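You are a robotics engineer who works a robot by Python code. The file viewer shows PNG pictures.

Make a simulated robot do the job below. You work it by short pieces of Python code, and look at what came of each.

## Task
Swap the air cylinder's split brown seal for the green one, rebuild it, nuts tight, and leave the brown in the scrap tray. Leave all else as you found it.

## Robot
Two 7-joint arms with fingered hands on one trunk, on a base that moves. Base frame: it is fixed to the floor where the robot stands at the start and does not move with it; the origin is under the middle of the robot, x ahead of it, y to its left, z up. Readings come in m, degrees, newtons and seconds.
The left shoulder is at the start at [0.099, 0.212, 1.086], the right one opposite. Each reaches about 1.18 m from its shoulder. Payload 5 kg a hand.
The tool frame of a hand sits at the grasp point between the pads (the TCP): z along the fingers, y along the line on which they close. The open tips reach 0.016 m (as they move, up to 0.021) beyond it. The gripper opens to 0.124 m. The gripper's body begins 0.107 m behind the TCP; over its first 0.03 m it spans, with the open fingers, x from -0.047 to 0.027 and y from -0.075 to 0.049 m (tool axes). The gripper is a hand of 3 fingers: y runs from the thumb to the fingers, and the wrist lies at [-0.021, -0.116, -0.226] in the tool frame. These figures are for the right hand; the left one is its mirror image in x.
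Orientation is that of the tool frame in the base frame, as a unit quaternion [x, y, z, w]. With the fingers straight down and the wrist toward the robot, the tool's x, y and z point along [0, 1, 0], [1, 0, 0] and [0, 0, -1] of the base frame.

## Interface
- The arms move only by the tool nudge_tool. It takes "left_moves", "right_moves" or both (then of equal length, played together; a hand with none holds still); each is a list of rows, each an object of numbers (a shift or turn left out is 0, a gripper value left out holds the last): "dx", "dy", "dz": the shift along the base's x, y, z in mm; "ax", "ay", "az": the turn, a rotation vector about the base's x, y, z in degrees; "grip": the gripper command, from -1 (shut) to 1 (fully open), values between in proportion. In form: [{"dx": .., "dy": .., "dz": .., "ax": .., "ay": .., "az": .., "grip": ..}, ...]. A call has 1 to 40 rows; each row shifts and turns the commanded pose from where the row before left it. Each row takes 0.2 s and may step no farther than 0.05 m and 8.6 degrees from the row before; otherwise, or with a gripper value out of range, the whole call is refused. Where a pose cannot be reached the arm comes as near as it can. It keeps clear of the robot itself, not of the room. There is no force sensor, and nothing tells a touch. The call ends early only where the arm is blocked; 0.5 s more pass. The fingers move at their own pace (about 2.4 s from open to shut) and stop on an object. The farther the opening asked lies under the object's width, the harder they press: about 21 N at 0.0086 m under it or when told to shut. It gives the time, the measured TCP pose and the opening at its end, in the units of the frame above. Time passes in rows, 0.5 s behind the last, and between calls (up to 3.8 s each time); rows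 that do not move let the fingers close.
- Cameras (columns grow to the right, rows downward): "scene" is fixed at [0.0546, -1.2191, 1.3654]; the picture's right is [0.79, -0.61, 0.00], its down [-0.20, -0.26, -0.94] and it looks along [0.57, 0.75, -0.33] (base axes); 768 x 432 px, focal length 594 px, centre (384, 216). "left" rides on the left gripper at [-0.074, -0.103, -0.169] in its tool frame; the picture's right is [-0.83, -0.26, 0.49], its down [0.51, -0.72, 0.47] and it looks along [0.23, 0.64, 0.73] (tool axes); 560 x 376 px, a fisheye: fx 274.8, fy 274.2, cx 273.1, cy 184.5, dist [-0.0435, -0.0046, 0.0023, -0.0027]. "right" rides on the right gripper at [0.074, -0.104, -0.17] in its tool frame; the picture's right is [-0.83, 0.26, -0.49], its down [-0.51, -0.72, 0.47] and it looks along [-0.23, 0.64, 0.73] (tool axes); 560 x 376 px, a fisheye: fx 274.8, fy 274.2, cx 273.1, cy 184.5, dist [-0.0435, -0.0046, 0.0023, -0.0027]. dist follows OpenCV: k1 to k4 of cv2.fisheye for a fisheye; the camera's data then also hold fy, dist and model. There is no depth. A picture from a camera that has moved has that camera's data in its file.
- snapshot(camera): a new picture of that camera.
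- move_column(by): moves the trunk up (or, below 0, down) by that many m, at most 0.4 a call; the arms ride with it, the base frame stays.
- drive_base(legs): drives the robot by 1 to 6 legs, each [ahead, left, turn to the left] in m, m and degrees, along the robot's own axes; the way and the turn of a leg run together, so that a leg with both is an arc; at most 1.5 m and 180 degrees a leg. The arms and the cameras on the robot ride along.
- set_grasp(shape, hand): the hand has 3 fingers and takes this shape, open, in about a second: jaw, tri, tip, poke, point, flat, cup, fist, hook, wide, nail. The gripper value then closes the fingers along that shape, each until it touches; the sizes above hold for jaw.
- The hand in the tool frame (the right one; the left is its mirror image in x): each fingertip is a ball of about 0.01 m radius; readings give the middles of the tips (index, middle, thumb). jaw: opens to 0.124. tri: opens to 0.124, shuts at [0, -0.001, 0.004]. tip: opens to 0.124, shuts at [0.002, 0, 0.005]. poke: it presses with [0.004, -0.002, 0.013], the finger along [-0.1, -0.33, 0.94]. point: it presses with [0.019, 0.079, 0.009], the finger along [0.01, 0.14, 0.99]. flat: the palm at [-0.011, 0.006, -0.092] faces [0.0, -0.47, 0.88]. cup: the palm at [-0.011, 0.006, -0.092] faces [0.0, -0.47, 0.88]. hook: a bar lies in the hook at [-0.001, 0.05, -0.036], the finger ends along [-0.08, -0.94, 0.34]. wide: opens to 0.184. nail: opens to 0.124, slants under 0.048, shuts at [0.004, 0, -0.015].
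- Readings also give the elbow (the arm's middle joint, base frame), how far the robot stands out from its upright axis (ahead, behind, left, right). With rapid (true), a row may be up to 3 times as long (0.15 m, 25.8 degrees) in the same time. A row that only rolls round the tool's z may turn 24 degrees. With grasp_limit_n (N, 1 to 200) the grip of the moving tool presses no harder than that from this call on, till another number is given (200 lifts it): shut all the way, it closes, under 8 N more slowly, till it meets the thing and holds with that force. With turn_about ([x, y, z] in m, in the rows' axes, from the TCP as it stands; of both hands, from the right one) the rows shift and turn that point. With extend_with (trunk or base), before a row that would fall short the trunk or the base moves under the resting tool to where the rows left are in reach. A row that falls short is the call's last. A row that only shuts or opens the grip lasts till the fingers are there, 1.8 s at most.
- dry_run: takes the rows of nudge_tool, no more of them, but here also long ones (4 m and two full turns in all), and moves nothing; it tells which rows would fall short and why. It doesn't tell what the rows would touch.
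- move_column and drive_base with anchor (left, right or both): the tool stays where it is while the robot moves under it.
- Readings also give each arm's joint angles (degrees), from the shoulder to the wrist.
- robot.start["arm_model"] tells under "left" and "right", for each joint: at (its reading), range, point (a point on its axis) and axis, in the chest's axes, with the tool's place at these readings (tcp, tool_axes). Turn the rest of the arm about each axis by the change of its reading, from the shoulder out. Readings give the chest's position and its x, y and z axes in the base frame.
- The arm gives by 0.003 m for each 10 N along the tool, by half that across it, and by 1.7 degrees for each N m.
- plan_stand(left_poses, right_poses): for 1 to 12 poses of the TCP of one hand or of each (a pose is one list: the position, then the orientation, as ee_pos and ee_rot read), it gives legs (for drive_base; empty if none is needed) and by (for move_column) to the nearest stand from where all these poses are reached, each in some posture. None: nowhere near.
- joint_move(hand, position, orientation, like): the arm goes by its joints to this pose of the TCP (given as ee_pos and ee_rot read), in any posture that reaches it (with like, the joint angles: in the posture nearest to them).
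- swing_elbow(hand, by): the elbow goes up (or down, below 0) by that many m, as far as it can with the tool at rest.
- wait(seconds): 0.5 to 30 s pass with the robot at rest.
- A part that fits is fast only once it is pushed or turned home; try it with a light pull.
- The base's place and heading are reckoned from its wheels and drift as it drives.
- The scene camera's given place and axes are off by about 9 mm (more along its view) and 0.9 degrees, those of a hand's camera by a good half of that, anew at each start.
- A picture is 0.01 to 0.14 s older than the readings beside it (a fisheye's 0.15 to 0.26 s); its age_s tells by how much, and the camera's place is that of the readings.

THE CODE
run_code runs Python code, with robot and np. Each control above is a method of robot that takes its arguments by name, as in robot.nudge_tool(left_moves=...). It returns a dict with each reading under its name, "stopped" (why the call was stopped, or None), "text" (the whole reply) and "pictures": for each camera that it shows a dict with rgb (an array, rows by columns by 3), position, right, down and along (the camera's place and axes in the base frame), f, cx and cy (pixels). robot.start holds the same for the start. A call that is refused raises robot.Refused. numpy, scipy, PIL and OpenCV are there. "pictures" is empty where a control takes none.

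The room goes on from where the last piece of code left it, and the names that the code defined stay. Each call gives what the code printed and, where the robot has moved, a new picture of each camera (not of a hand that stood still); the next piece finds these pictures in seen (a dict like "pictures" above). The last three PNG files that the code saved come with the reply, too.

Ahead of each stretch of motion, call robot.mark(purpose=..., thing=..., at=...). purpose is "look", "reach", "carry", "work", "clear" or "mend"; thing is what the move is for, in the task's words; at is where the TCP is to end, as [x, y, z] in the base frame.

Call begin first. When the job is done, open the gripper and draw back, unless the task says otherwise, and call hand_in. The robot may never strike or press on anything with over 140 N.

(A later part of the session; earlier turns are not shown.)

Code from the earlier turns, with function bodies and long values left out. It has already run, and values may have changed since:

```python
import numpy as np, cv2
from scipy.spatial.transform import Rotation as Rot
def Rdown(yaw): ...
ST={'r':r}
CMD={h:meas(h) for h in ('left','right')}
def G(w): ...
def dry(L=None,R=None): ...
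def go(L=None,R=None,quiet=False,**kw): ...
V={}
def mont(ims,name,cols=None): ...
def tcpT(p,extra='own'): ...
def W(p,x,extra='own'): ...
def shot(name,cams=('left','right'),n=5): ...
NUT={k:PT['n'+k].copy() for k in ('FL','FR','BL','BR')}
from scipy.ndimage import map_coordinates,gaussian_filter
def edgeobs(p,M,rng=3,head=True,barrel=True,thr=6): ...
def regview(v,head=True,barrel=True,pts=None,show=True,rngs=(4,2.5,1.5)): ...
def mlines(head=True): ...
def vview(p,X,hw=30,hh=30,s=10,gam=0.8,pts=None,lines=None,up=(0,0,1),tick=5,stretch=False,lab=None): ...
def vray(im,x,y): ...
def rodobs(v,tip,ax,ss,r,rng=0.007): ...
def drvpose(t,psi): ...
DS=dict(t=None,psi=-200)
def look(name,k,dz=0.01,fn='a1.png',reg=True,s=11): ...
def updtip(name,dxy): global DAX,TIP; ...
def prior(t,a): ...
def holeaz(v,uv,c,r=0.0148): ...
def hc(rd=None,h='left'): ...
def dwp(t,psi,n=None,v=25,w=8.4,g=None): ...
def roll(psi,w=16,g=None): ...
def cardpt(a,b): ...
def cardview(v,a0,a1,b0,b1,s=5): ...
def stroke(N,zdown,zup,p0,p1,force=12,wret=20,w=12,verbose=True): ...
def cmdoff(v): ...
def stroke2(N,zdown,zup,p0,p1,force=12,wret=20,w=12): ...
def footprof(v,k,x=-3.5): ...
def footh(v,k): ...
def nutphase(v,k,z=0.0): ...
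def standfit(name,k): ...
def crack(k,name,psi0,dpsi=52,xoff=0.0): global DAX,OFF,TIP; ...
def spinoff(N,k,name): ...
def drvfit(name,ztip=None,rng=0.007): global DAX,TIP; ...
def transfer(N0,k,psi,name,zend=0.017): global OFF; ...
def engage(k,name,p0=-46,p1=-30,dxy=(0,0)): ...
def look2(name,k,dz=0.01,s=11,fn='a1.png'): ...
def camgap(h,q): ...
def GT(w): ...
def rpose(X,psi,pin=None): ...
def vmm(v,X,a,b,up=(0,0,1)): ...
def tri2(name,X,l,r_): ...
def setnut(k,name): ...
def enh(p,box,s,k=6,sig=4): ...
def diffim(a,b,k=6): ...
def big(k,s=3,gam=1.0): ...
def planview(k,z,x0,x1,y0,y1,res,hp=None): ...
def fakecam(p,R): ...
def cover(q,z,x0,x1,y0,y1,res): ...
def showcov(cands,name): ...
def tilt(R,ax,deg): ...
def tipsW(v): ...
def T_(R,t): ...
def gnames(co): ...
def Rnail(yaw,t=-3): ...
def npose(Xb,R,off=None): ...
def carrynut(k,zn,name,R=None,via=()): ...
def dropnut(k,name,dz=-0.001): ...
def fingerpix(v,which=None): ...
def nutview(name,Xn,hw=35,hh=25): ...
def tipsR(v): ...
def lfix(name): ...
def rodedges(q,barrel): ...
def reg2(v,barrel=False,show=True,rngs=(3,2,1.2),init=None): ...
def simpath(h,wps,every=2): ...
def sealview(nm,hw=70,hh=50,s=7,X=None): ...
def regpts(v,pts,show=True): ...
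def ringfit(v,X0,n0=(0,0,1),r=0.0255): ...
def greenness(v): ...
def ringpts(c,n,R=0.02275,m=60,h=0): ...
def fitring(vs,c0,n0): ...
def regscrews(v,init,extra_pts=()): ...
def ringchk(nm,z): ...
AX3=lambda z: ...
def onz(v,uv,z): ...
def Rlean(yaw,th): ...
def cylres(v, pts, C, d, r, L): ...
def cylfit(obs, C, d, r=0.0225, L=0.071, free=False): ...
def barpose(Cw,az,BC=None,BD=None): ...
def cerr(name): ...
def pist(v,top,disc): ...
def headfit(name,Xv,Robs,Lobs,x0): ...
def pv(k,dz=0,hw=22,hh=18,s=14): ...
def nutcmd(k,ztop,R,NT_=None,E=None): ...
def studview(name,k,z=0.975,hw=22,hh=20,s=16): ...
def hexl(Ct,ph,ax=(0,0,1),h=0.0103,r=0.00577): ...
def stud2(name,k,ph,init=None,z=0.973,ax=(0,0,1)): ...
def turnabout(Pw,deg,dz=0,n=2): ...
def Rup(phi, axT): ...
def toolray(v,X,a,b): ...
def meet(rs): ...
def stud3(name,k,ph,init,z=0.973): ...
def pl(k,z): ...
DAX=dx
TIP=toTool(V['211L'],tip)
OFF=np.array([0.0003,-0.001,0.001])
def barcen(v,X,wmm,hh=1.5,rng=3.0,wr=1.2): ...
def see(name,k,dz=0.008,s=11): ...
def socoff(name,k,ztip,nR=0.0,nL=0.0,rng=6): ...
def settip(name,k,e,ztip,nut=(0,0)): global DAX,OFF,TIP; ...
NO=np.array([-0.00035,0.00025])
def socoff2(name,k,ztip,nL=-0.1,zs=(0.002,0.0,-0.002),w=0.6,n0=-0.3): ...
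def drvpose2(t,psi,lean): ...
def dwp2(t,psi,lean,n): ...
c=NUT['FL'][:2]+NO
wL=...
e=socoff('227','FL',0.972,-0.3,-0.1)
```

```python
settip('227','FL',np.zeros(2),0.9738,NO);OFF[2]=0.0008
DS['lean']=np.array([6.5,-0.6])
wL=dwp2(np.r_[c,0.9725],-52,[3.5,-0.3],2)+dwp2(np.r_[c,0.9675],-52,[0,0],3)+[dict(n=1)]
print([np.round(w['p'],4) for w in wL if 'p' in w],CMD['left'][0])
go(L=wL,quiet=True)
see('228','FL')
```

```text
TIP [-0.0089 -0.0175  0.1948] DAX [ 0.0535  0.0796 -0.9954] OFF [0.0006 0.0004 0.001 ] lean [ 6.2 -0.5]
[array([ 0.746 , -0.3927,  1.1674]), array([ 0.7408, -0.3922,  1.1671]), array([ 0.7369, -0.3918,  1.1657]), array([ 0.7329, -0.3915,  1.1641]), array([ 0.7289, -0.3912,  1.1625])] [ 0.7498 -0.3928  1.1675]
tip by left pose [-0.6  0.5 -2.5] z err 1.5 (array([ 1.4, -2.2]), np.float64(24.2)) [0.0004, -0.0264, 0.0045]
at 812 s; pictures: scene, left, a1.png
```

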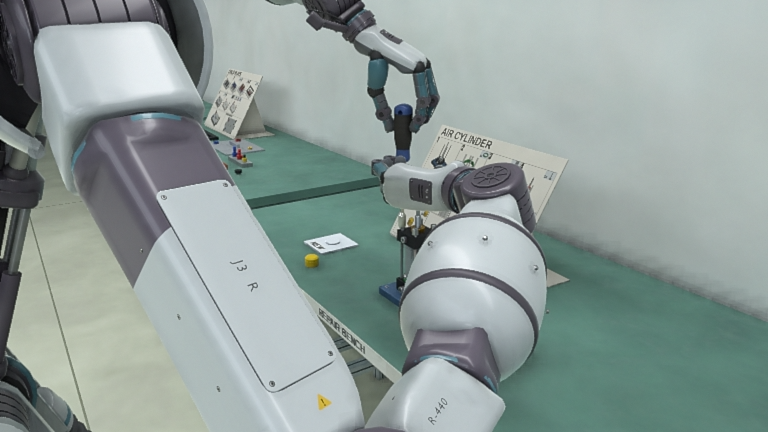

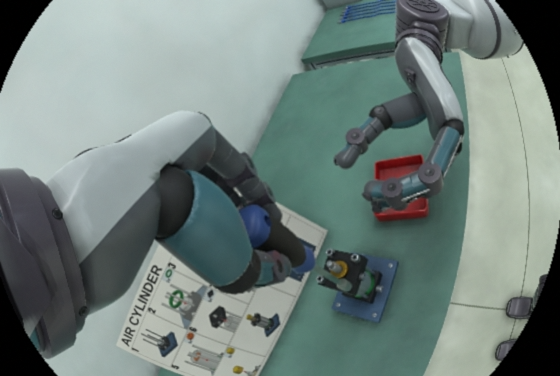

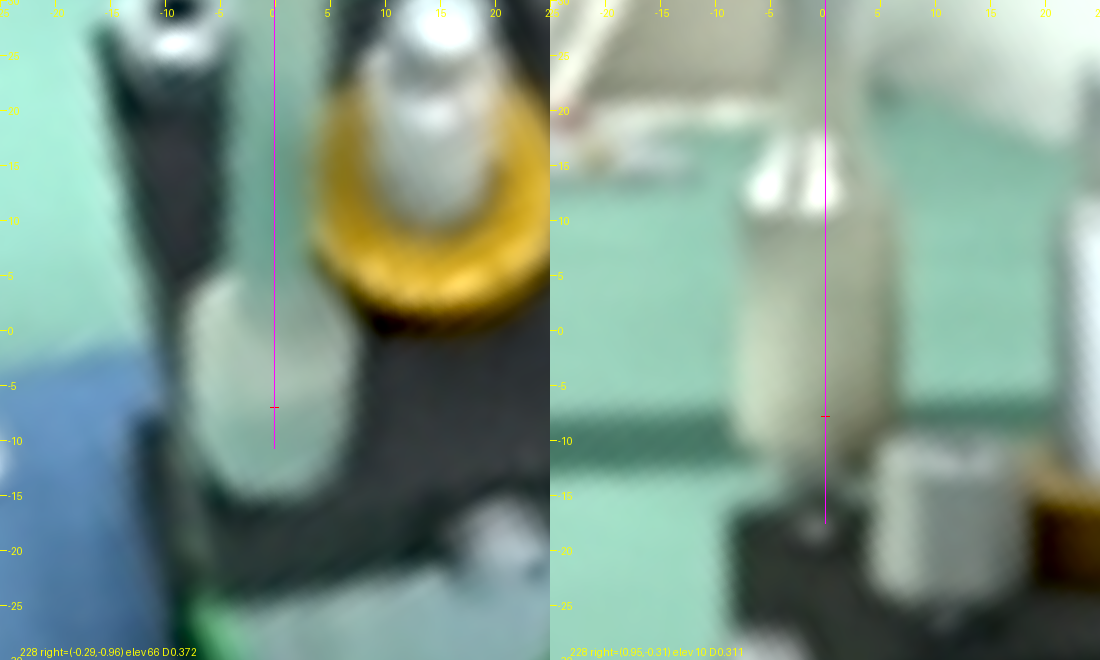

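```python
wL=dwp(np.r_[c,0.9655],-230,w=8.4)
dry(L=wL)
robot.mark(purpose="work",thing="nut",at=list(wL[-1]['p']))
go(L=wL+[dict(n=1)]);print(hc(),ST['r']['left_fingertips'])
see('229','FL')
```

```text
22 rows: every row is in reach
left fingertips at the last pose, as now bent (base frame): [[0.722, -0.366, 1.157], [0.706, -0.384, 1.158], [0.746, -0.407, 1.155]]
t 816.9 stopped: None chest [0.1744, -0.3734, 1.337]
left [ 0.7293 -0.387   1.1616] err mm [ 0.3 -0.8  1.1] deg [-0.15  0.35  0.08] w 0.0211 q [125.1, 12.6, -107.7, 90.0, 127.2, -114.3, -156.3]
right [ 0.6833 -0.4877  1.102 ] err mm [ 1.3 -2.7  2. ] deg [0.13 0.32 0.18] w 0.0447 q [19.0, 50.1, -10.7, 125.5, 128.0, -50.0, -158.0]
(array([ 1.5, -1.7]), np.float64(23.8)) [[-0.0086, 0.0198, 0.0054], [0.0169, 0.0164, 0.005], [0.0013, -0.0255, 0.0049]]
tip by left pose [-1.6  0.5 -4.3] z err 1.1 (array([ 1.5, -1.7]), np.float64(23.8)) [0.0013, -0.0255, 0.0049]
at 817 s; pictures: scene, left, a1.png
```

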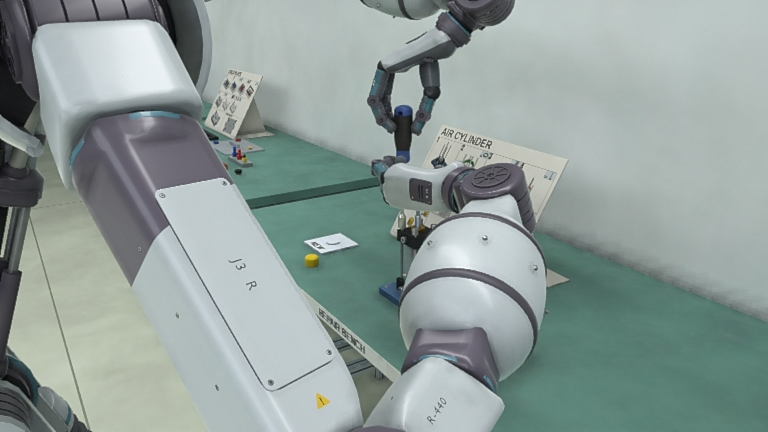

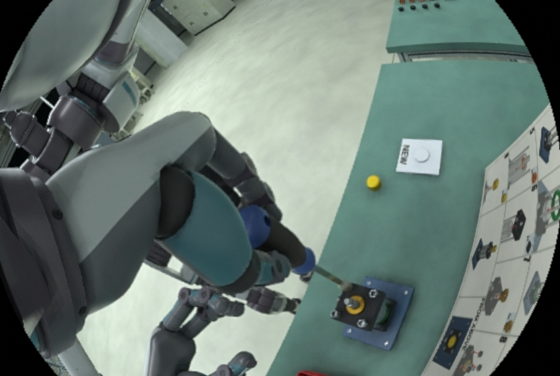

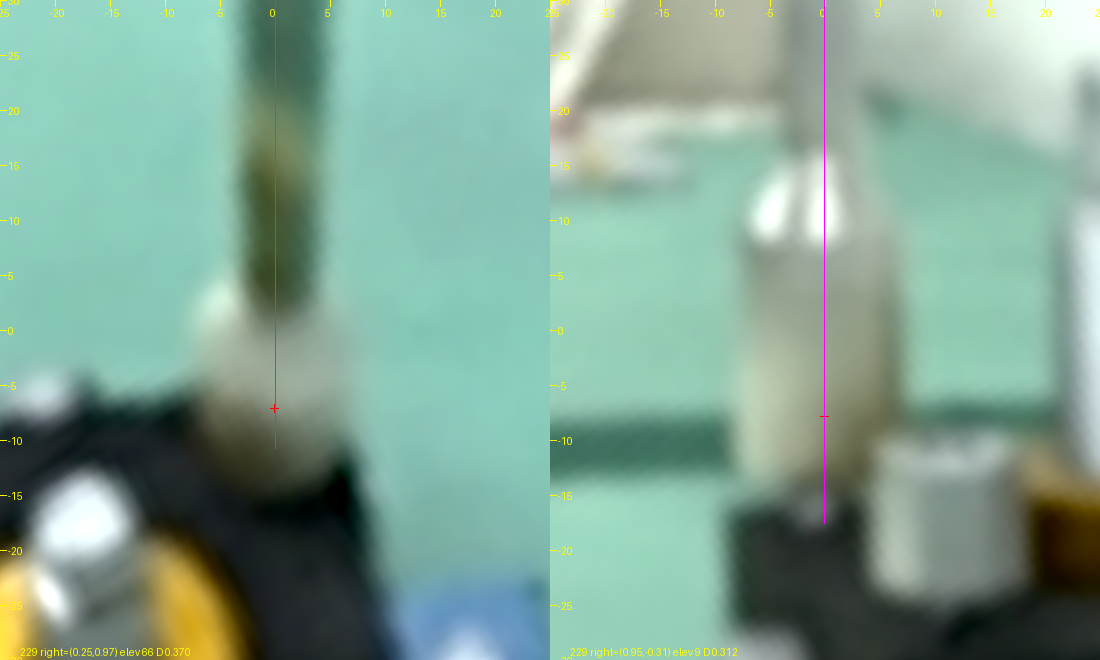

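```python
go([dict(n=1,g=G(0.040))],quiet=True)
shot('230',cams=('right',));regview('230R',show=False)
print([float(barcen('230R',NUT['FL']+[0,0,z],6.8,wr=0.4,rng=7)[0]) for z in (0.04,0.06,0.08,0.10)])
vl=[np.array([NUT['FL']+[0,0,z] for z in (-0.01,0.2)])]
mont([vview(v,NUT['FL']+[0,0,0.07],30,90,5,pts=[NUT['FL'],NUT['FL']-[0,0,0.01]],lines=vl,stretch=True,tick=10,lab=v) for v in ('229R','230R')],'a1.png')
```

```text
[-0.55, -0.5, -0.4, -0.35]
at 818 s; pictures: scene, left, a1.png
```

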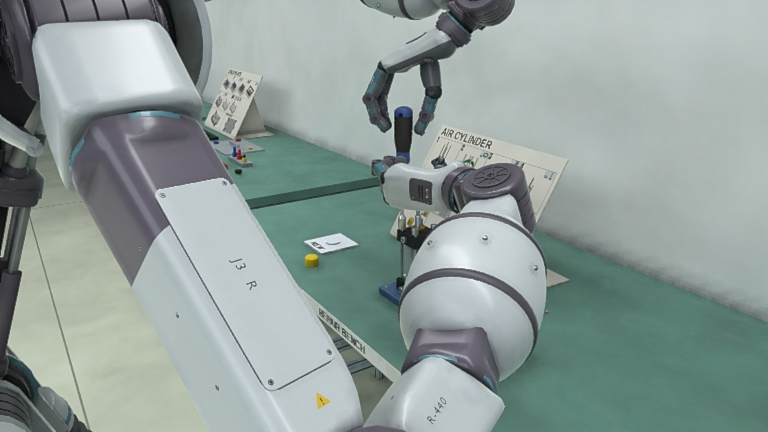

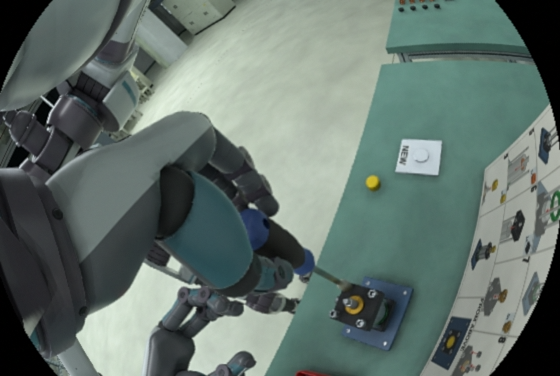

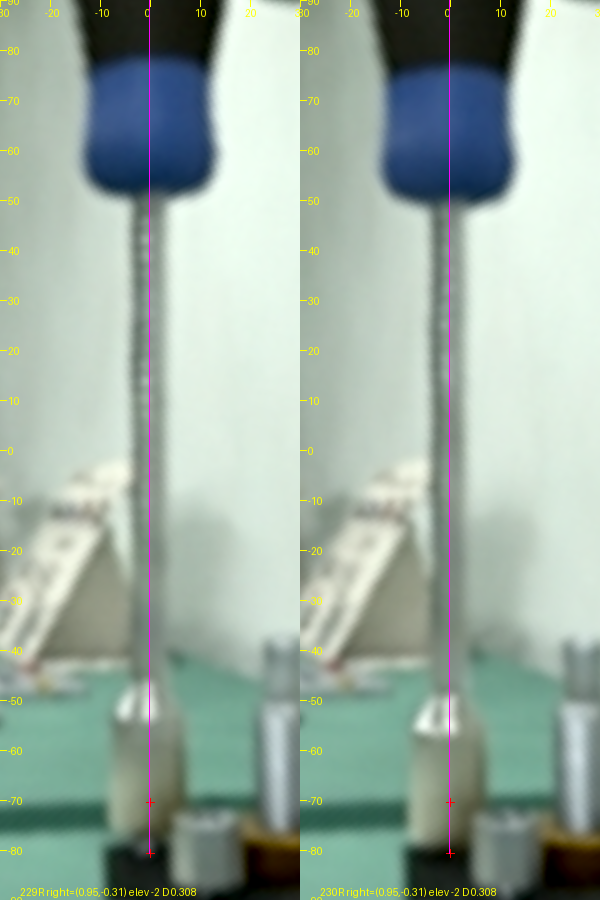

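```python
TIP=np.array([0,0,0.194]);DAX=np.array([0,0,-1.]);OFF=np.array([-0.0002,0.0003,0.0008]);DS['lean']=np.zeros(2)
N=np.r_[NUT['FL'][:2]+NO,0.961]
def collar(name,k):
    v=name+'R';im=vview(v,NUT[k]+[0,0,0.12],14,10,10,gam=1,tick=100);a=np.array(im).astype(float)
    b=(a[...,2]-a[...,0])-0.5*a.mean(2);out=[]
    for x in (-6.5,6.5):
        pr=a[:,int((x+14)*10)-8:int((x+14)*10)+8,0].mean(1);g=gaussian_filter(np.gradient(pr),3);j=g[20:185].argmax()+20;out.append(round(10-j/10,2))
    return out
def cw(N,z,p0=70,p1=-230,force=8,w=12,pre=[]):
    a=dwp(N+[0,0,z],DS['psi'],n=1,g=G(0.046))
    go(a+roll(p0,20)+[dict(n=1)],quiet=True)
    if ST['r']['stopped']: return False
    go([dict(n=1,g=-1)],grasp_limit_n=force,quiet=True);f0=np.array(ST['r']['left_fingertips']);print('grip',ST['r']['left_grip_width'],hc())
    if ST['r']['left_grip_width']<0.014: print('NO GRIP');return False
    go(roll(p1,w),quiet=True);f1=np.array(ST['r']['left_fingertips']);print('  end',ST['r']['left_grip_width'],hc(),'tip shifts',np.round((f1-f0)[:,:2]*1000,1).tolist())
    return not ST['r']['stopped'] and ST['r']['left_grip_width']>0.014
print(collar('229','FL'),collar('230','FL'))
ok=cw(N,0.002)
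shot('231');regview('231R',show=False);print(collar('231','FL'))
```

```text
[np.float64(1.0), np.float64(1.2)] [np.float64(-0.5), np.float64(-0.7)]
grip 0.0255 (array([ 2.9, -2.2]), np.float64(24.7))
  end 0.0233 (array([ 2.5, -2.2]), np.float64(24.5)) tip shifts [[0.0, 0.0], [-2.1, 0.8], [0.9, 0.1]]
[np.float64(-1.7), np.float64(-1.3)]
at 830 s; pictures: scene, left
```

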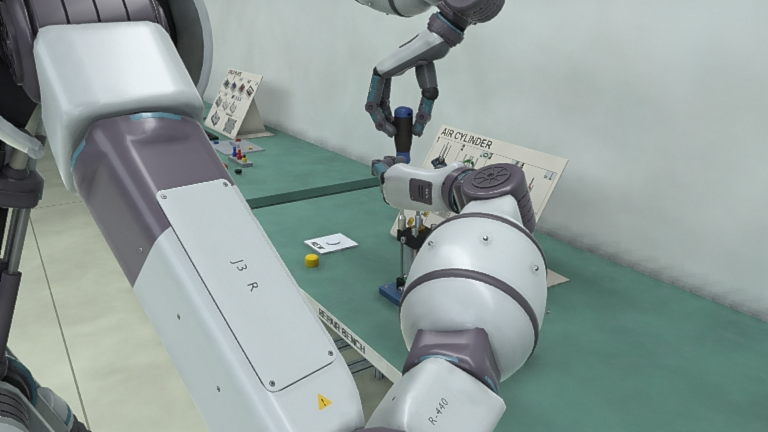

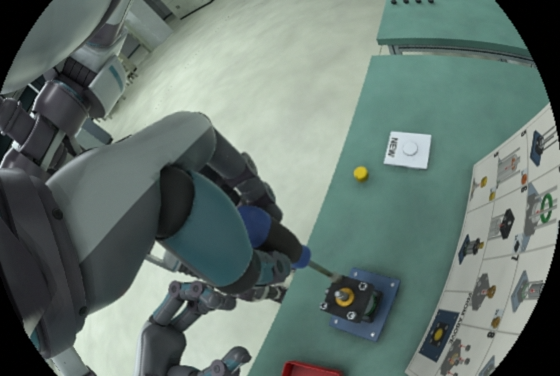

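```python
ok=cw(N,0.0012)
shot('232');regview('232R',show=False);print(collar('232','FL'))
if ok and abs(hc()[0][0])<4.5:
    ok=cw(N,0.0005)
    shot('233');regview('233R',show=False);print(collar('233','FL'))
mont([vview(v,NUT['FL']+[0,0,0.005],20,25,10,pts=[NUT['FL'],NUT['FL']-[0,0,0.01]],stretch=True,lab=v) for v in ('230R','231R','232R','233R') if v in V],'a1.png')
```

```text
grip 0.0243 (array([-0.6,  0.9]), np.float64(23.7))
  end 0.0222 (array([-0.5,  0.8]), np.float64(23.6)) tip shifts [[-0.5, -0.3], [0.0, 0.0], [0.0, 0.0]]
[np.float64(-2.5), np.float64(-1.7)]
grip 0.0253 (array([1.9, 2.1]), np.float64(24.9))
  end 0.0243 (array([1.2, 1.9]), np.float64(24.7)) tip shifts [[0.0, 0.0], [0.4, -1.2], [0.0, 0.0]]
[np.float64(-3.3), np.float64(-3.5)]
at 857 s; pictures: scene, a1.png
```

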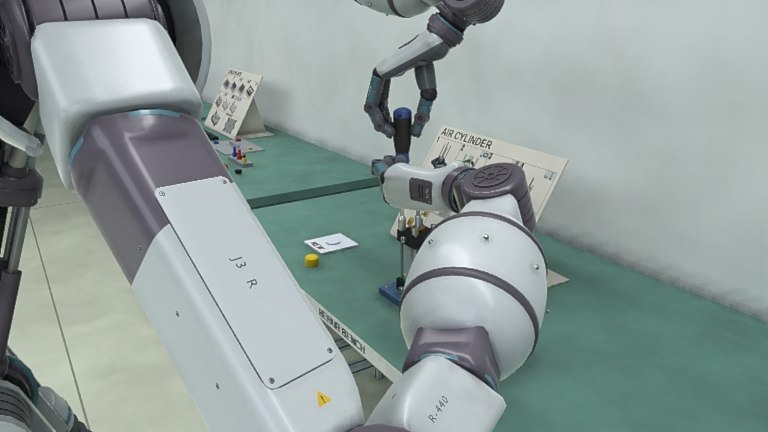

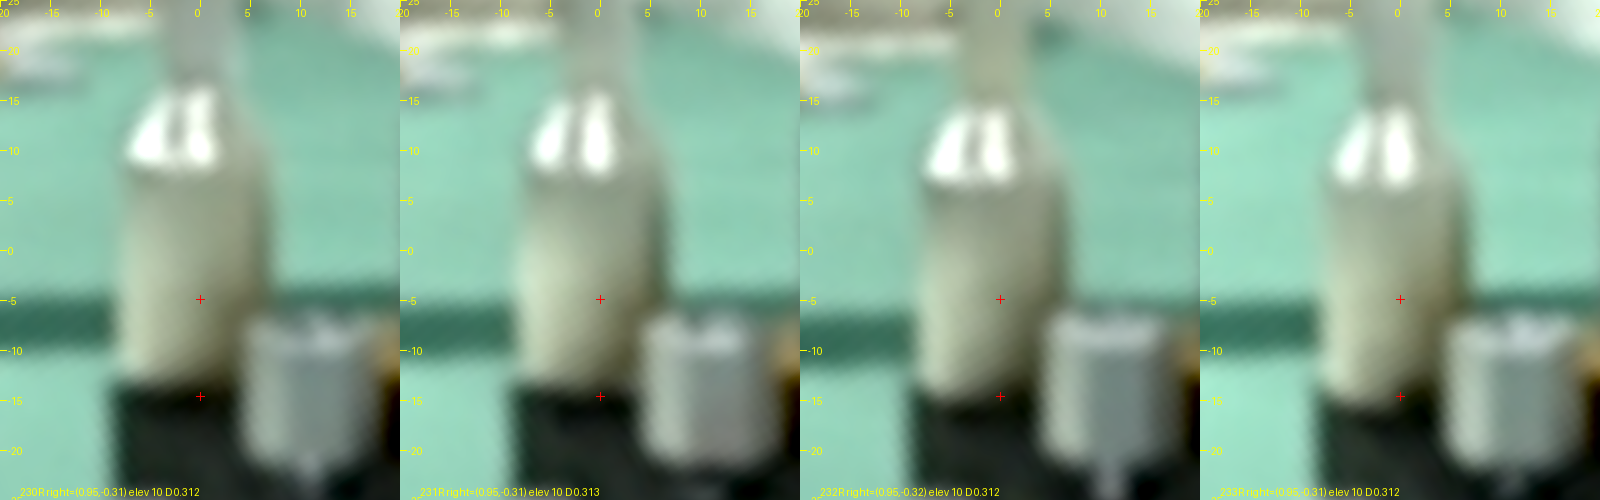

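```python
for nm,k in (('42','BR'),('43','BR'),('53','BL'),('45','BR'),('63','FL'),('56','BL')):
    print(nm,collar(nm,k),NUT[k][2])
print([n for n in V if n.startswith(('61','62','54','55','44'))])
for nm in ('230','231','232','233'): print(nm,collar(nm,'FL'),np.round(V[nm+'R']['extra']*1000,1))
```

```text
42 [np.float64(0.7), np.float64(0.2)] 0.9710128631553291
43 [np.float64(-3.6), np.float64(-4.5)] 0.9710128631553291
53 [np.float64(-1.3), np.float64(-1.7)] 0.9711357110624521
45 [np.float64(3.1), np.float64(4.4)] 0.9710128631553291
63 [np.float64(4.9), np.float64(4.5)] 0.9707724806857329
56 [np.float64(4.7), np.float64(5.6)] 0.9711357110624521
['44L', '44S', '54L', '54S', '55L', '55S', '61L', '61S', '62L', '62S']
230 [np.float64(-0.5), np.float64(-0.7)] [-1.4  1.2 -1.2 -0.6 -0.6  0.1]
231 [np.float64(-1.7), np.float64(-1.3)] [-2.5  0.7 -1.9 -1.  -0.1  0.5]
232 [np.float64(-2.5), np.float64(-1.7)] [-2.9  1.  -3.  -0.7  0.   0.7]
233 [np.float64(-3.3), np.float64(-3.5)] [-1.6  1.2 -0.6 -0.5 -1.2  0.8]
at 857 s; pictures: none, as the robot has not moved
```

```python
def regrip(N,z,p0=70,force=8):
    go(dwp(N+[0,0,z],DS['psi'],n=1,g=G(0.046))+roll(p0,20)+[dict(n=1)],quiet=True)
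    go([dict(n=1,g=-1)],grasp_limit_n=force,quiet=True);print('grip',ST['r']['left_grip_width'],hc())
    return ST['r']['left_grip_width']>0.014 and not ST['r']['stopped']
def capview(v):
    g_=np.r_[hc(V[v]['read'])[0]/1000,0.004];X=W(V[v],[0,0,0.004])+[0,0,0.012]
    return vview(v,X,24,26,7,stretch=True,lab=v,tick=5)
def pieces(name,step=75,p1=-230,w=12.5,th=2.6):
    f0=np.array(ST['r']['left_fingertips']);c0=hc()[0];shot(name+'_0',cams=('left',),n=2);ims=[capview(name+'_0L')];i=0;snug=False
    while DS['psi']>p1+1:
        i+=1;go(roll(max(p1,DS['psi']-step),w),quiet=True);f1=np.array(ST['r']['left_fingertips'])
        shot(name+'_%d'%i,cams=('left',),n=2);ims.append(capview(name+'_%dL'%i))
        print(' psi',DS['psi'],ST['r']['left_grip_width'],hc(),'tip shifts',np.round((f1-f0)[:,:2]*1000,1).tolist())
        if ST['r']['stopped'] or abs(f1[2,0]-f0[2,0])*1000>th or np.abs(hc()[0]-c0).max()>th or ST['r']['left_grip_width']<0.017: snug=True;break
    mont(ims,'a1.png');return snug
if regrip(N,0.0): print(pieces('234'))
```

```text
grip 0.0251 (array([3.4, 1.3]), np.float64(24.8))
 psi -5 0.024 (array([2.2, 1.5]), np.float64(24.6)) tip shifts [[-1.6, -0.3], [-0.3, -0.6], [-1.0, 0.4]]
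 psi -80 0.0239 (array([2.1, 1.4]), np.float64(24.6)) tip shifts [[-1.6, -0.3], [0.8, -1.5], [-1.0, 0.4]]
 psi -155 0.0239 (array([2.1, 1.4]), np.float64(24.6)) tip shifts [[-1.6, -0.3], [0.8, -1.5], [-1.0, 0.4]]
 psi -230 0.0229 (array([1.8, 1.4]), np.float64(24.5)) tip shifts [[-0.3, 0.3], [0.3, -1.6], [-1.0, 0.4]]
False
at 872 s; pictures: scene, a1.png
```

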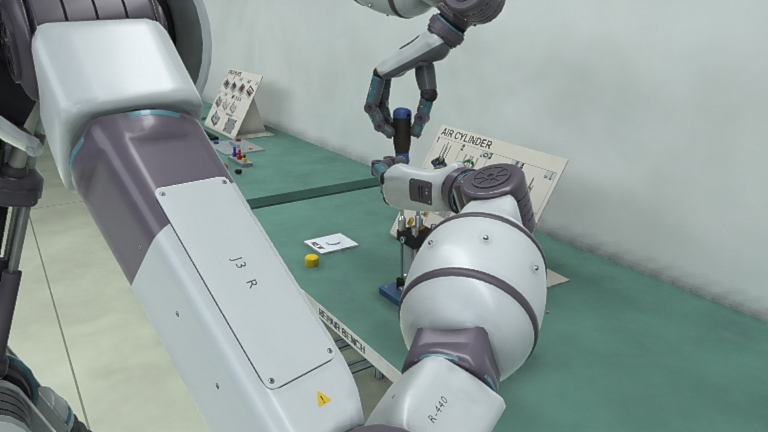

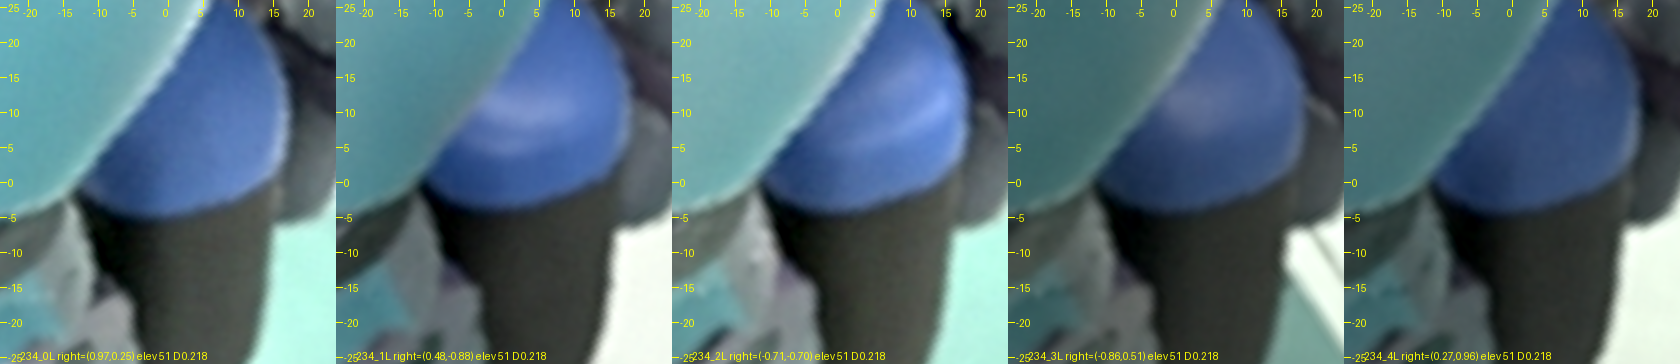

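```python
shot('234',cams=('right',));regview('234R',show=False);print(collar('234','FL'))
if regrip(N,0.0): print(pieces('235'))
```

```text
[np.float64(-4.0), np.float64(-3.6)]
grip 0.0256 (array([-0.9, -2.3]), np.float64(25.1))
 psi -5 0.0218 (array([-0.6, -2.5]), np.float64(23.8)) tip shifts [[0.1, -1.6], [-0.6, -1.2], [-0.2, 1.1]]
 psi -80 0.0204 (array([-0.2, -2.8]), np.float64(23.0)) tip shifts [[-1.4, -3.3], [-0.1, -2.5], [-0.9, 1.6]]
 psi -155 0.0212 (array([-0.2, -2.8]), np.float64(23.8)) tip shifts [[-0.6, -2.2], [0.2, -1.7], [-2.0, 0.9]]
 psi -230 0.0213 (array([-5.1, -1.4]), np.float64(24.6)) tip shifts [[-1.7, 1.1], [-1.1, -3.1], [-1.8, 1.6]]
True
at 886 s; pictures: scene, a1.png
```

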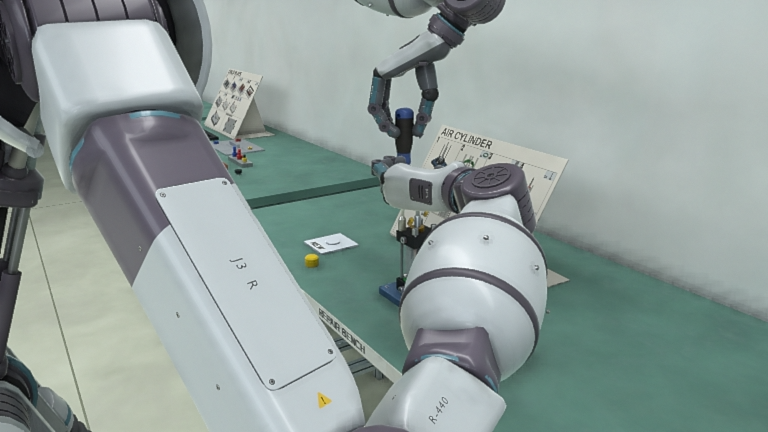

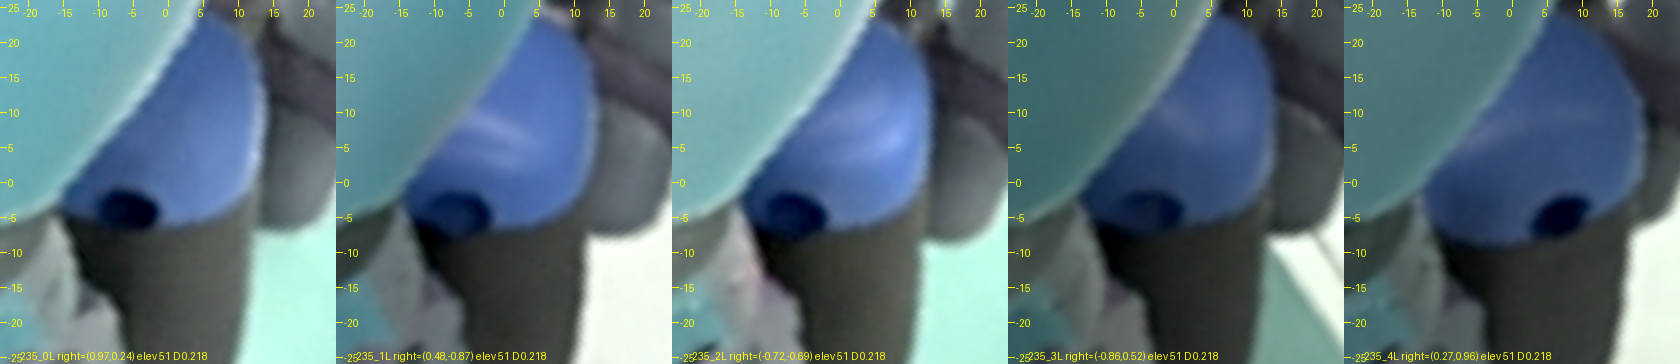

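```python
def holerel(v):
    """hole azimuth from the cap picture"""
    X=W(V[v],[0,0,0.004])+[0,0,0.012];im=vview(v,X,24,26,7,gam=1,tick=100);a=np.array(im).astype(float)[:-20]
    q,_,rt,upv,hw,hh,s=im.geo;bl=(a[...,2]-a[...,0])/(a.sum(2)+15)>0.17
    from scipy import ndimage as ni
    bl[:,:14]=False;bl&=(a[...,2]>a[...,1]*1.25);lab,n=ni.label(ni.binary_opening(bl,iterations=2));
    if n==0: return None
    m=lab==np.argmax(np.bincount(lab.ravel())[1:])+1;ys,xs=np.nonzero(m);edge=np.percentile(xs,99.8)/s-hw
    b=gaussian_filter(a[...,2],1.5);ref=np.median(b[m]);y1=ys.max()
    hull=np.zeros(m.shape,np.uint8);cv2.fillConvexPoly(hull,cv2.convexHull(np.c_[xs,ys].astype(np.int32)),1)
    cl=ni.grey_closing(np.where(hull>0,b,0),size=(1,75));dk=(hull>0)&(b<0.72*cl)&m;dk[:y1-14*s]=False
    lab,n=ni.label(ni.binary_opening(dk,iterations=2))
    if n==0: return None
    d=lab==np.argmax(np.bincount(lab.ravel())[1:])+1;yy,xx=np.nonzero(d);hx=(xx.min()+xx.max())/2/s-hw
    rel=np.degrees(np.arcsin(np.clip((hx-(edge-14.6))/13.8,-1,1)));az=np.degrees(np.arctan2(rt[1],rt[0]))-90+rel
    return round(az%180,1),round(rel,1),int(d.sum())
for i in range(5): print(holerel('235_%dL'%i))
def tighten(name,N,psi0,dpsi=52,xoff=0.002):
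    global TIP
    TIP=np.array([xoff,0,0.194]);a=DS['psi']
    go([dict(n=1,g=G(0.046))]+roll(psi0,20)+dwp(N,psi0,n=1)+[dict(n=1)],quiet=True)
    go([dict(n=1,g=-1),dict(n=1)],grasp_limit_n=200,quiet=True);c_=hc();print('closed',ST['r']['left_fingertips'],c_)
    shot(name+'a',cams=('left',),n=2);ims=[capview(name+'aL')];print('hole',holerel(name+'aL'))
    if -2.5<c_[0][0]<6:
        go(dwp(N,psi0-dpsi,w=6),quiet=True);print('turned',ST['r']['left_fingertips'],hc(),ST['r']['left_grip_width'])
        shot(name+'b',cams=('left',),n=2);ims.append(capview(name+'bL'));print('hole',holerel(name+'bL'))
    else: print('off centre')
    mont(ims,'a1.png')
tighten('236',N,-20,45)
```

```text
(np.float64(88.4), np.float64(-15.5), 1841)
(np.float64(14.4), np.float64(-14.6), 537)
(np.float64(112.4), np.float64(-21.4), 1188)
(np.float64(48.9), np.float64(-10.0), 759)
(np.float64(1.8), np.float64(17.3), 1282)
closed [[-0.0084, 0.013, 0.0037], [0.0152, 0.0206, 0.0053], [-0.0014, -0.0229, 0.0029]] (array([ 9.5, -2.1]), np.float64(23.4))
hole (np.float64(13.1), np.float64(-1.4), 445)
off centre
at 893 s; pictures: scene, left, a1.png
```

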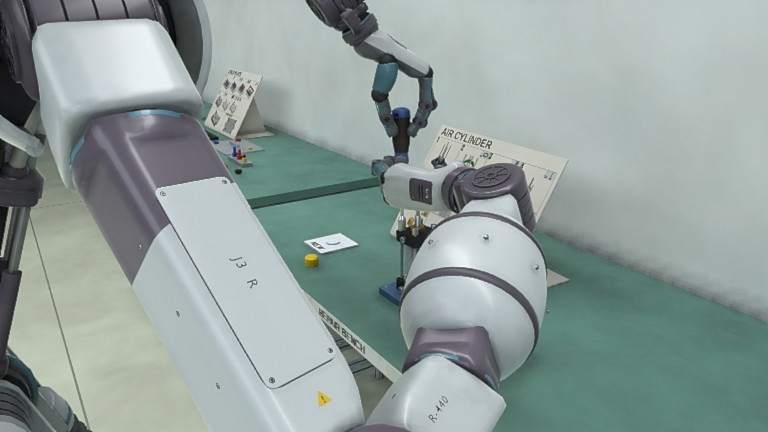

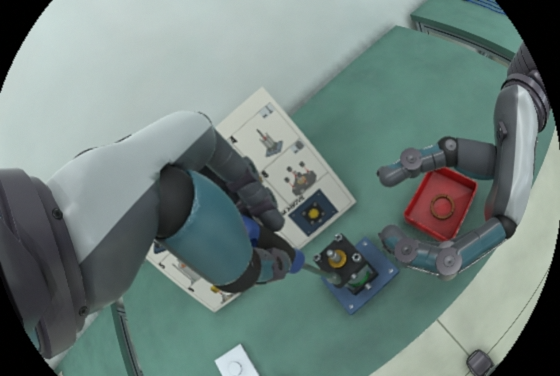

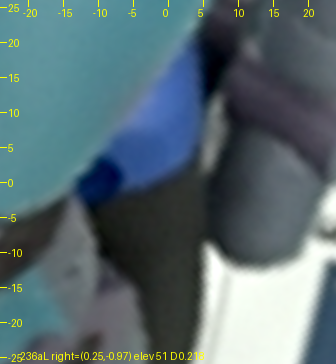

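```python
shot('236');regview('236R');regview('236L')
print([float(barcen('236R',NUT['FL']+[0,0,z],6.8,wr=0.4,rng=9)[0]) for z in (0.04,0.06,0.08,0.10)])
print('tcp',tcpT(V['236L'])[:3,3],CMD['left'][0],'handle',W(V['236L'],np.r_[hc()[0]/1000,0.004]),N)
vl=[np.array([NUT['FL']+[0,0,z] for z in (-0.01,0.2)])]
mont([vview('236R',NUT['FL']+[0,0,0.07],30,90,5,pts=[NUT['FL'],NUT['FL']-[0,0,0.01]],lines=vl,stretch=True,tick=10),vview('236L',NUT['FL']+[0,0,0.12],50,90,5,lines=vl,stretch=True,tick=10)],'a1.png')
```

```text
236R n 94 med|r| 0.37 E [-1.3  1.1 -2.7] [0.04 0.03 0.05]
236L n 79 med|r| 0.16 E [ 0.1 -0.1  0.2] [ 0.04  0.04 -0.01]
[-0.2, -0.1, -0.25, -0.35]
tcp [ 0.73   -0.3912  1.1548] [ 0.7291 -0.3904  1.1542] handle [ 0.7312 -0.3815  1.1509] [ 0.7296 -0.3883  0.961 ]
at 893 s; pictures: a1.png
```

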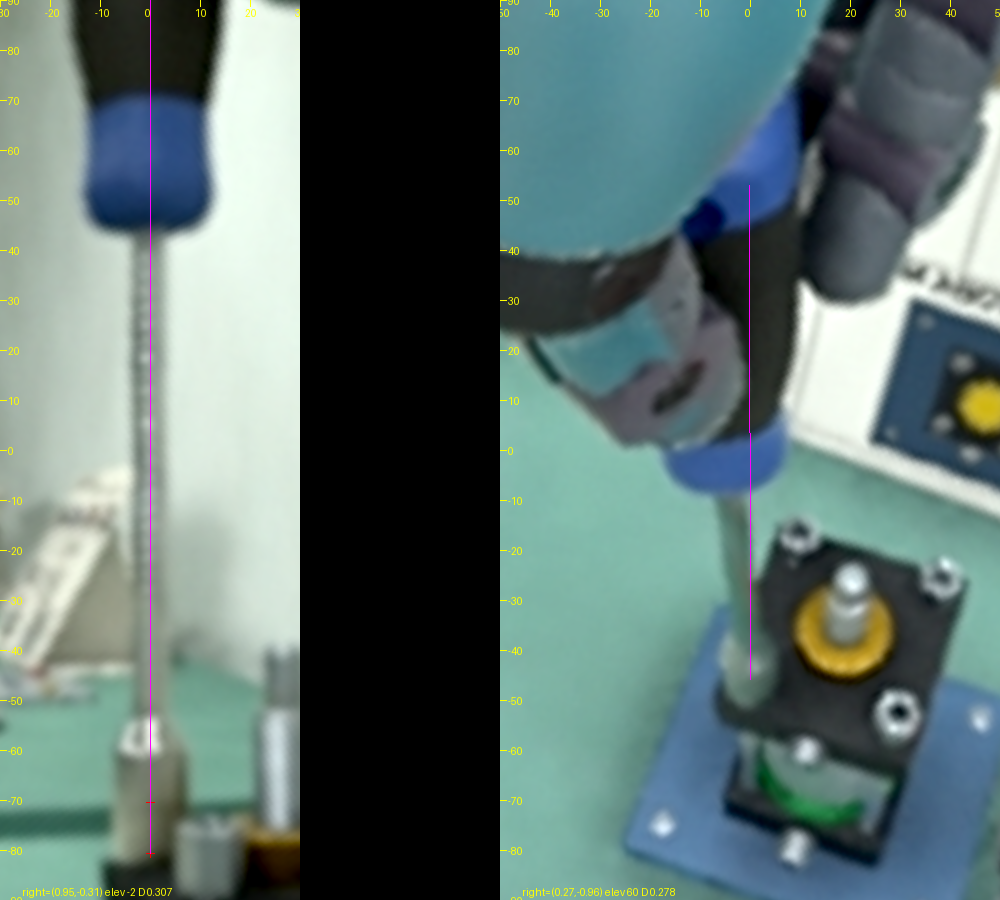

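```python
def tighten(name,N,psi0,dpsi=52,xoff=-0.0005):
    global TIP
    TIP=np.array([xoff,0,0.194])
    go([dict(n=1,g=G(0.044))]+(roll(psi0,20) if abs(psi0-DS['psi'])>0.5 else [])+dwp(N,psi0,n=1)+[dict(n=1)],quiet=True)
    go([dict(n=1,g=-1),dict(n=1)],grasp_limit_n=200,quiet=True);c_=hc();print('closed',ST['r']['left_fingertips'],c_)
    shot(name+'a',cams=('left',),n=2);ims=[capview(name+'aL')];print('hole',holerel(name+'aL'))
    if -2.5<c_[0][0]<6:
        go(dwp(N,psi0-dpsi,w=6),quiet=True);print('turned',ST['r']['left_fingertips'],hc(),ST['r']['left_grip_width'])
        shot(name+'b',cams=('left',),n=2);ims.append(capview(name+'bL'));print('hole',holerel(name+'bL'))
    else: print('off centre')
    mont(ims,'a1.png')
tighten('237',N,-20,42)
```

```text
closed [[-0.0078, 0.0147, 0.0053], [0.0155, 0.019, 0.0036], [-0.0003, -0.0277, 0.0045]] (array([ 7.8, -4.4]), np.float64(24.7))
hole (np.float64(10.8), np.float64(-3.7), 1173)
off centre
at 897 s; pictures: scene, a1.png
```

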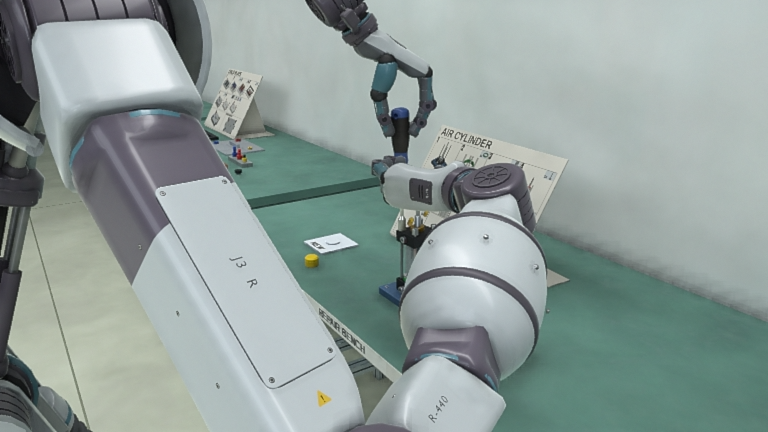

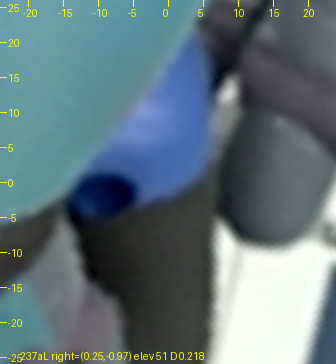

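```python
go(dwp(N,-50,w=6),quiet=True);print('turned',ST['r']['left_fingertips'],hc(),ST['r']['left_grip_width'])
shot('237b',cams=('left',),n=2);print('hole',holerel('237bL'));mont([capview('237aL'),capview('237bL')],'a1.png')
```

```text
turned [[-0.0093, 0.0152, 0.005], [0.0161, 0.0184, 0.0039], [-0.0073, -0.0219, 0.0036]] (array([ 5.8, -2.6]), np.float64(23.4)) 0.021
hole (np.float64(176.8), np.float64(12.1), 1160)
at 899 s; pictures: scene, left, a1.png
```

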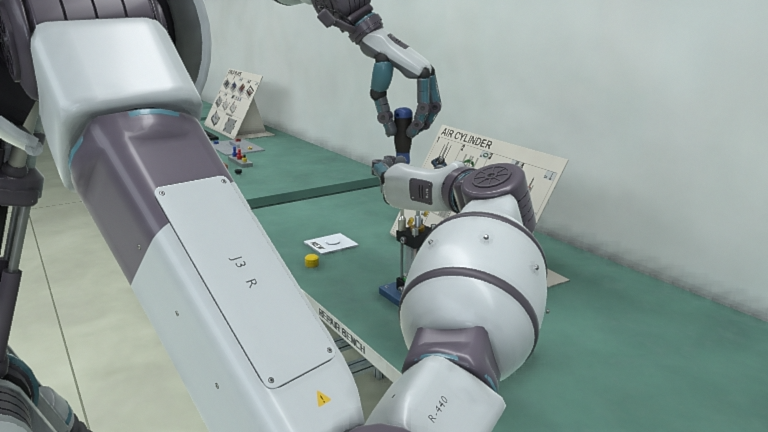

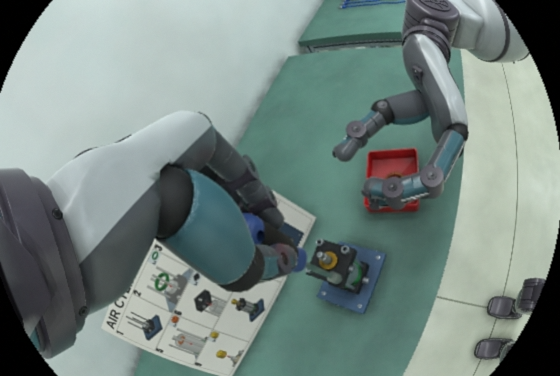

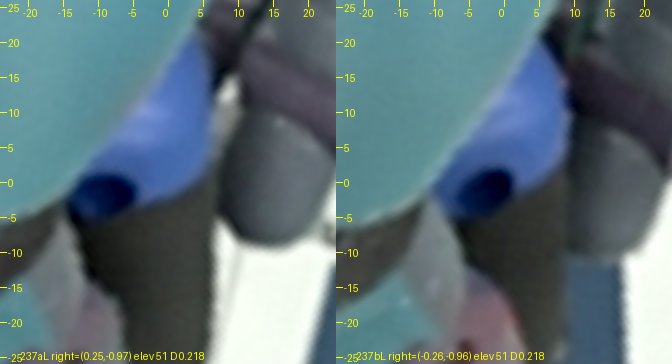

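```python
go(dwp(N,-68,w=6),quiet=True);print('turned',ST['r']['left_fingertips'],hc(),ST['r']['left_grip_width'])
shot('237c',cams=('left',),n=2);print('hole',holerel('237cL'));mont([capview('237aL'),capview('237bL'),capview('237cL')],'a1.png')
```

```text
turned [[-0.0089, 0.0148, 0.004], [0.0157, 0.019, 0.004], [-0.0036, -0.0222, 0.0017]] (array([ 6.6, -1.9]), np.float64(22.8)) 0.0215
hole (np.float64(156.9), np.float64(10.3), 1219)
at 900 s; pictures: scene, left, a1.png
```

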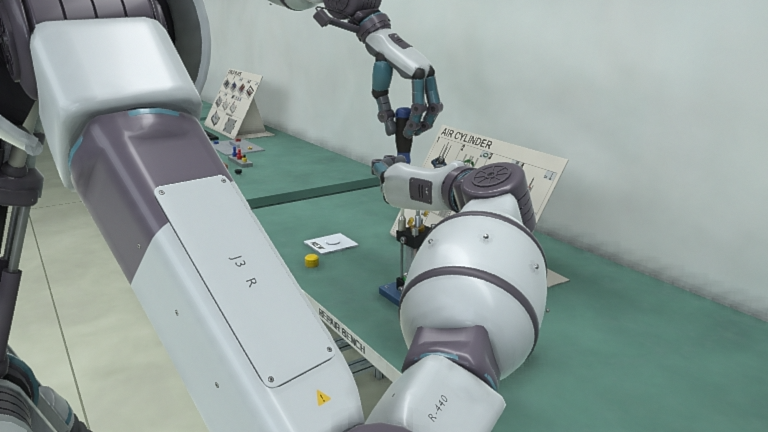

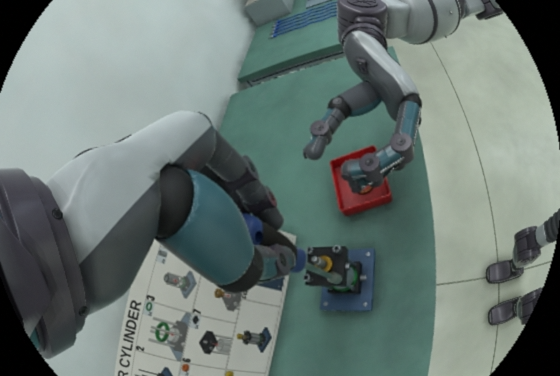

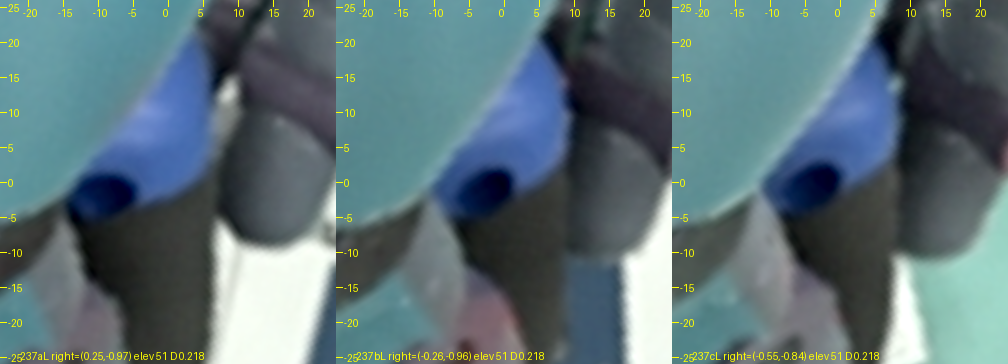

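```python
shot('238');regview('238R');regview('238L');print(collar('238','FL'),collar('236','FL'))
print([float(barcen('238R',NUT['FL']+[0,0,z],6.8,wr=0.4,rng=9)[0]) for z in (0.04,0.06,0.08,0.10)])
print('tcp',tcpT(V['238L'])[:3,3],CMD['left'][0],'handle',W(V['238L'],np.r_[hc()[0]/1000,0.004]),N)
mont([vview(v,NUT['FL']+[0,0,0.005],20,25,10,pts=[NUT['FL'],NUT['FL']-[0,0,0.01]],stretch=True,lab=v) for v in ('233R','236R','238R','238L')],'a1.png')
```

```text
238R n 95 med|r| 0.38 E [-1.3  1.1 -2.1] [0.03 0.09 0.04]
238L n 83 med|r| 0.23 E [-0.4  0.7 -0.4] [ 0.03  0.04 -0.01]
[np.float64(-4.8), np.float64(-5.7)] [np.float64(-6.2), np.float64(-5.8)]
[0.7, 1.1, 1.4, 1.85]
tcp [ 0.7293 -0.3886  1.1553] [ 0.7303 -0.3884  1.1542] handle [ 0.7347 -0.3843  1.1513] [ 0.7296 -0.3883  0.961 ]
at 900 s; pictures: a1.png
```

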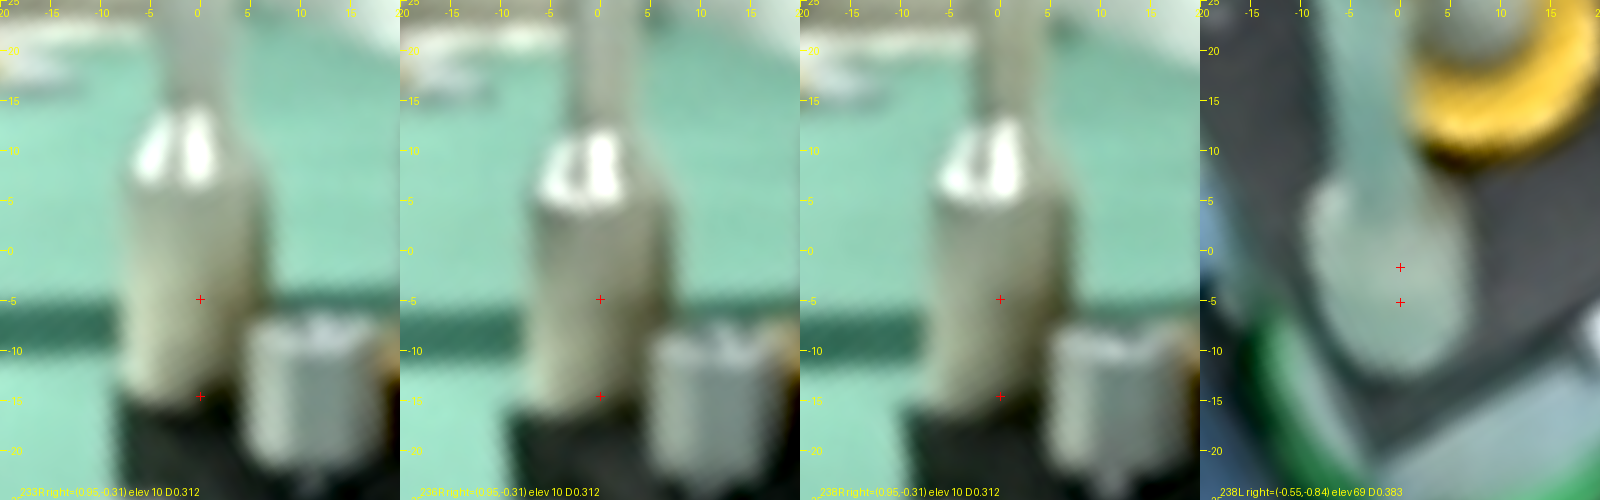

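```python
def pulls(name,N,n,step=24,lagmax=30):
    ims=[];h0=None;lag=0
    for i in range(n):
        go(dwp(N,DS['psi']-step,w=6),quiet=True);f=ST['r']['left_fingertips']
        v=name+'_%d'%i;shot(v,cams=('left',),n=2);h=holerel(v+'L');ims.append(capview(v+'L'))
        print('psi',DS['psi'],'thumb',f[2],'hc',hc(),'w',ST['r']['left_grip_width'],'hole',h)
        if f[2][0]<-0.0085 or not -4<hc()[0][0]<9 or ST['r']['left_grip_width']<0.0185 or ST['r']['stopped'] or DS['psi']-step<-232: break
    mont(ims,'a1.png')
pulls('239',N,3)
```

```text
psi -92 thumb [-0.004, -0.0199, 0.0017] hc (array([12.7, -2.5]), np.float64(24.1)) w 0.0202 hole (np.float64(160.1), np.float64(37.8), 276)
at 901 s; pictures: scene, left, a1.png
```

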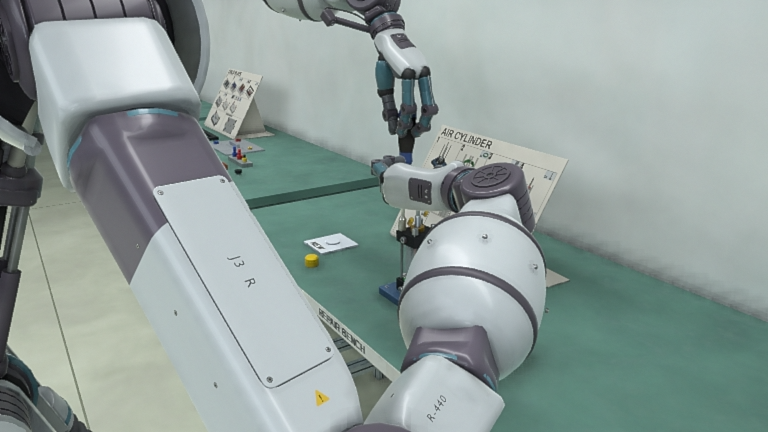

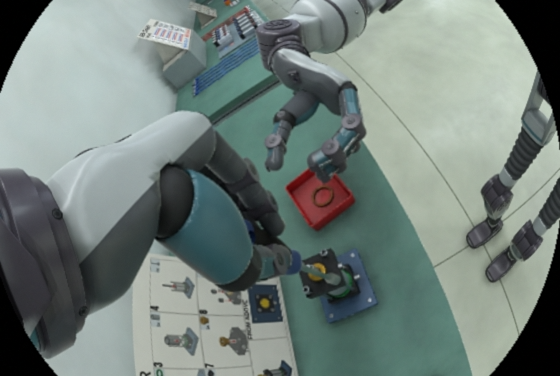

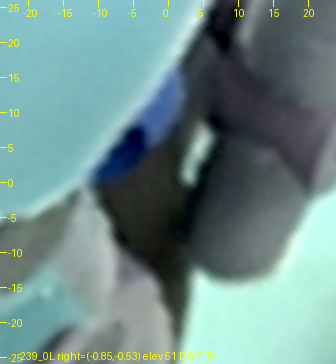

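```python
go([dict(n=1,g=G(0.048))],quiet=True)
shot('240');regview('240R');regview('240L');print(collar('240','FL'))
def shaft(name,k):
    X=NUT[k];zs=np.array([0.04,0.06,0.08,0.10]);r_=[barcen(name+'R',X+[0,0,z],6.8,wr=0.4,rng=9) for z in zs]
    print('R',[float(a[0]) for a in r_],r_[0][3])
    return r_
shaft('240','FL');print(holerel('240L'))
vl=[np.array([NUT['FL']+[0,0,z] for z in (-0.01,0.2)])]
mont([vview('240R',NUT['FL']+[0,0,0.07],30,90,5,pts=[NUT['FL'],NUT['FL']-[0,0,0.01]],lines=vl,stretch=True,tick=10),vview('240L',NUT['FL']+[0,0,0.12],50,90,5,lines=vl,stretch=True,tick=10),capview('240L')],'a1.png')
```

```text
240R n 86 med|r| 0.4 E [-1.3  1.4 -1.7] [0.04 0.02 0.04]
240L n 70 med|r| 0.27 E [-0.3  1.4  0.4] [0.07 0.08 0.01]
[np.float64(-8.4), np.float64(-0.1)]
R [-1.6, -2.7, -3.9, -4.55] [ 0.95 -0.31]
(np.float64(164.6), np.float64(42.9), 173)
at 902 s; pictures: scene, left, a1.png
```

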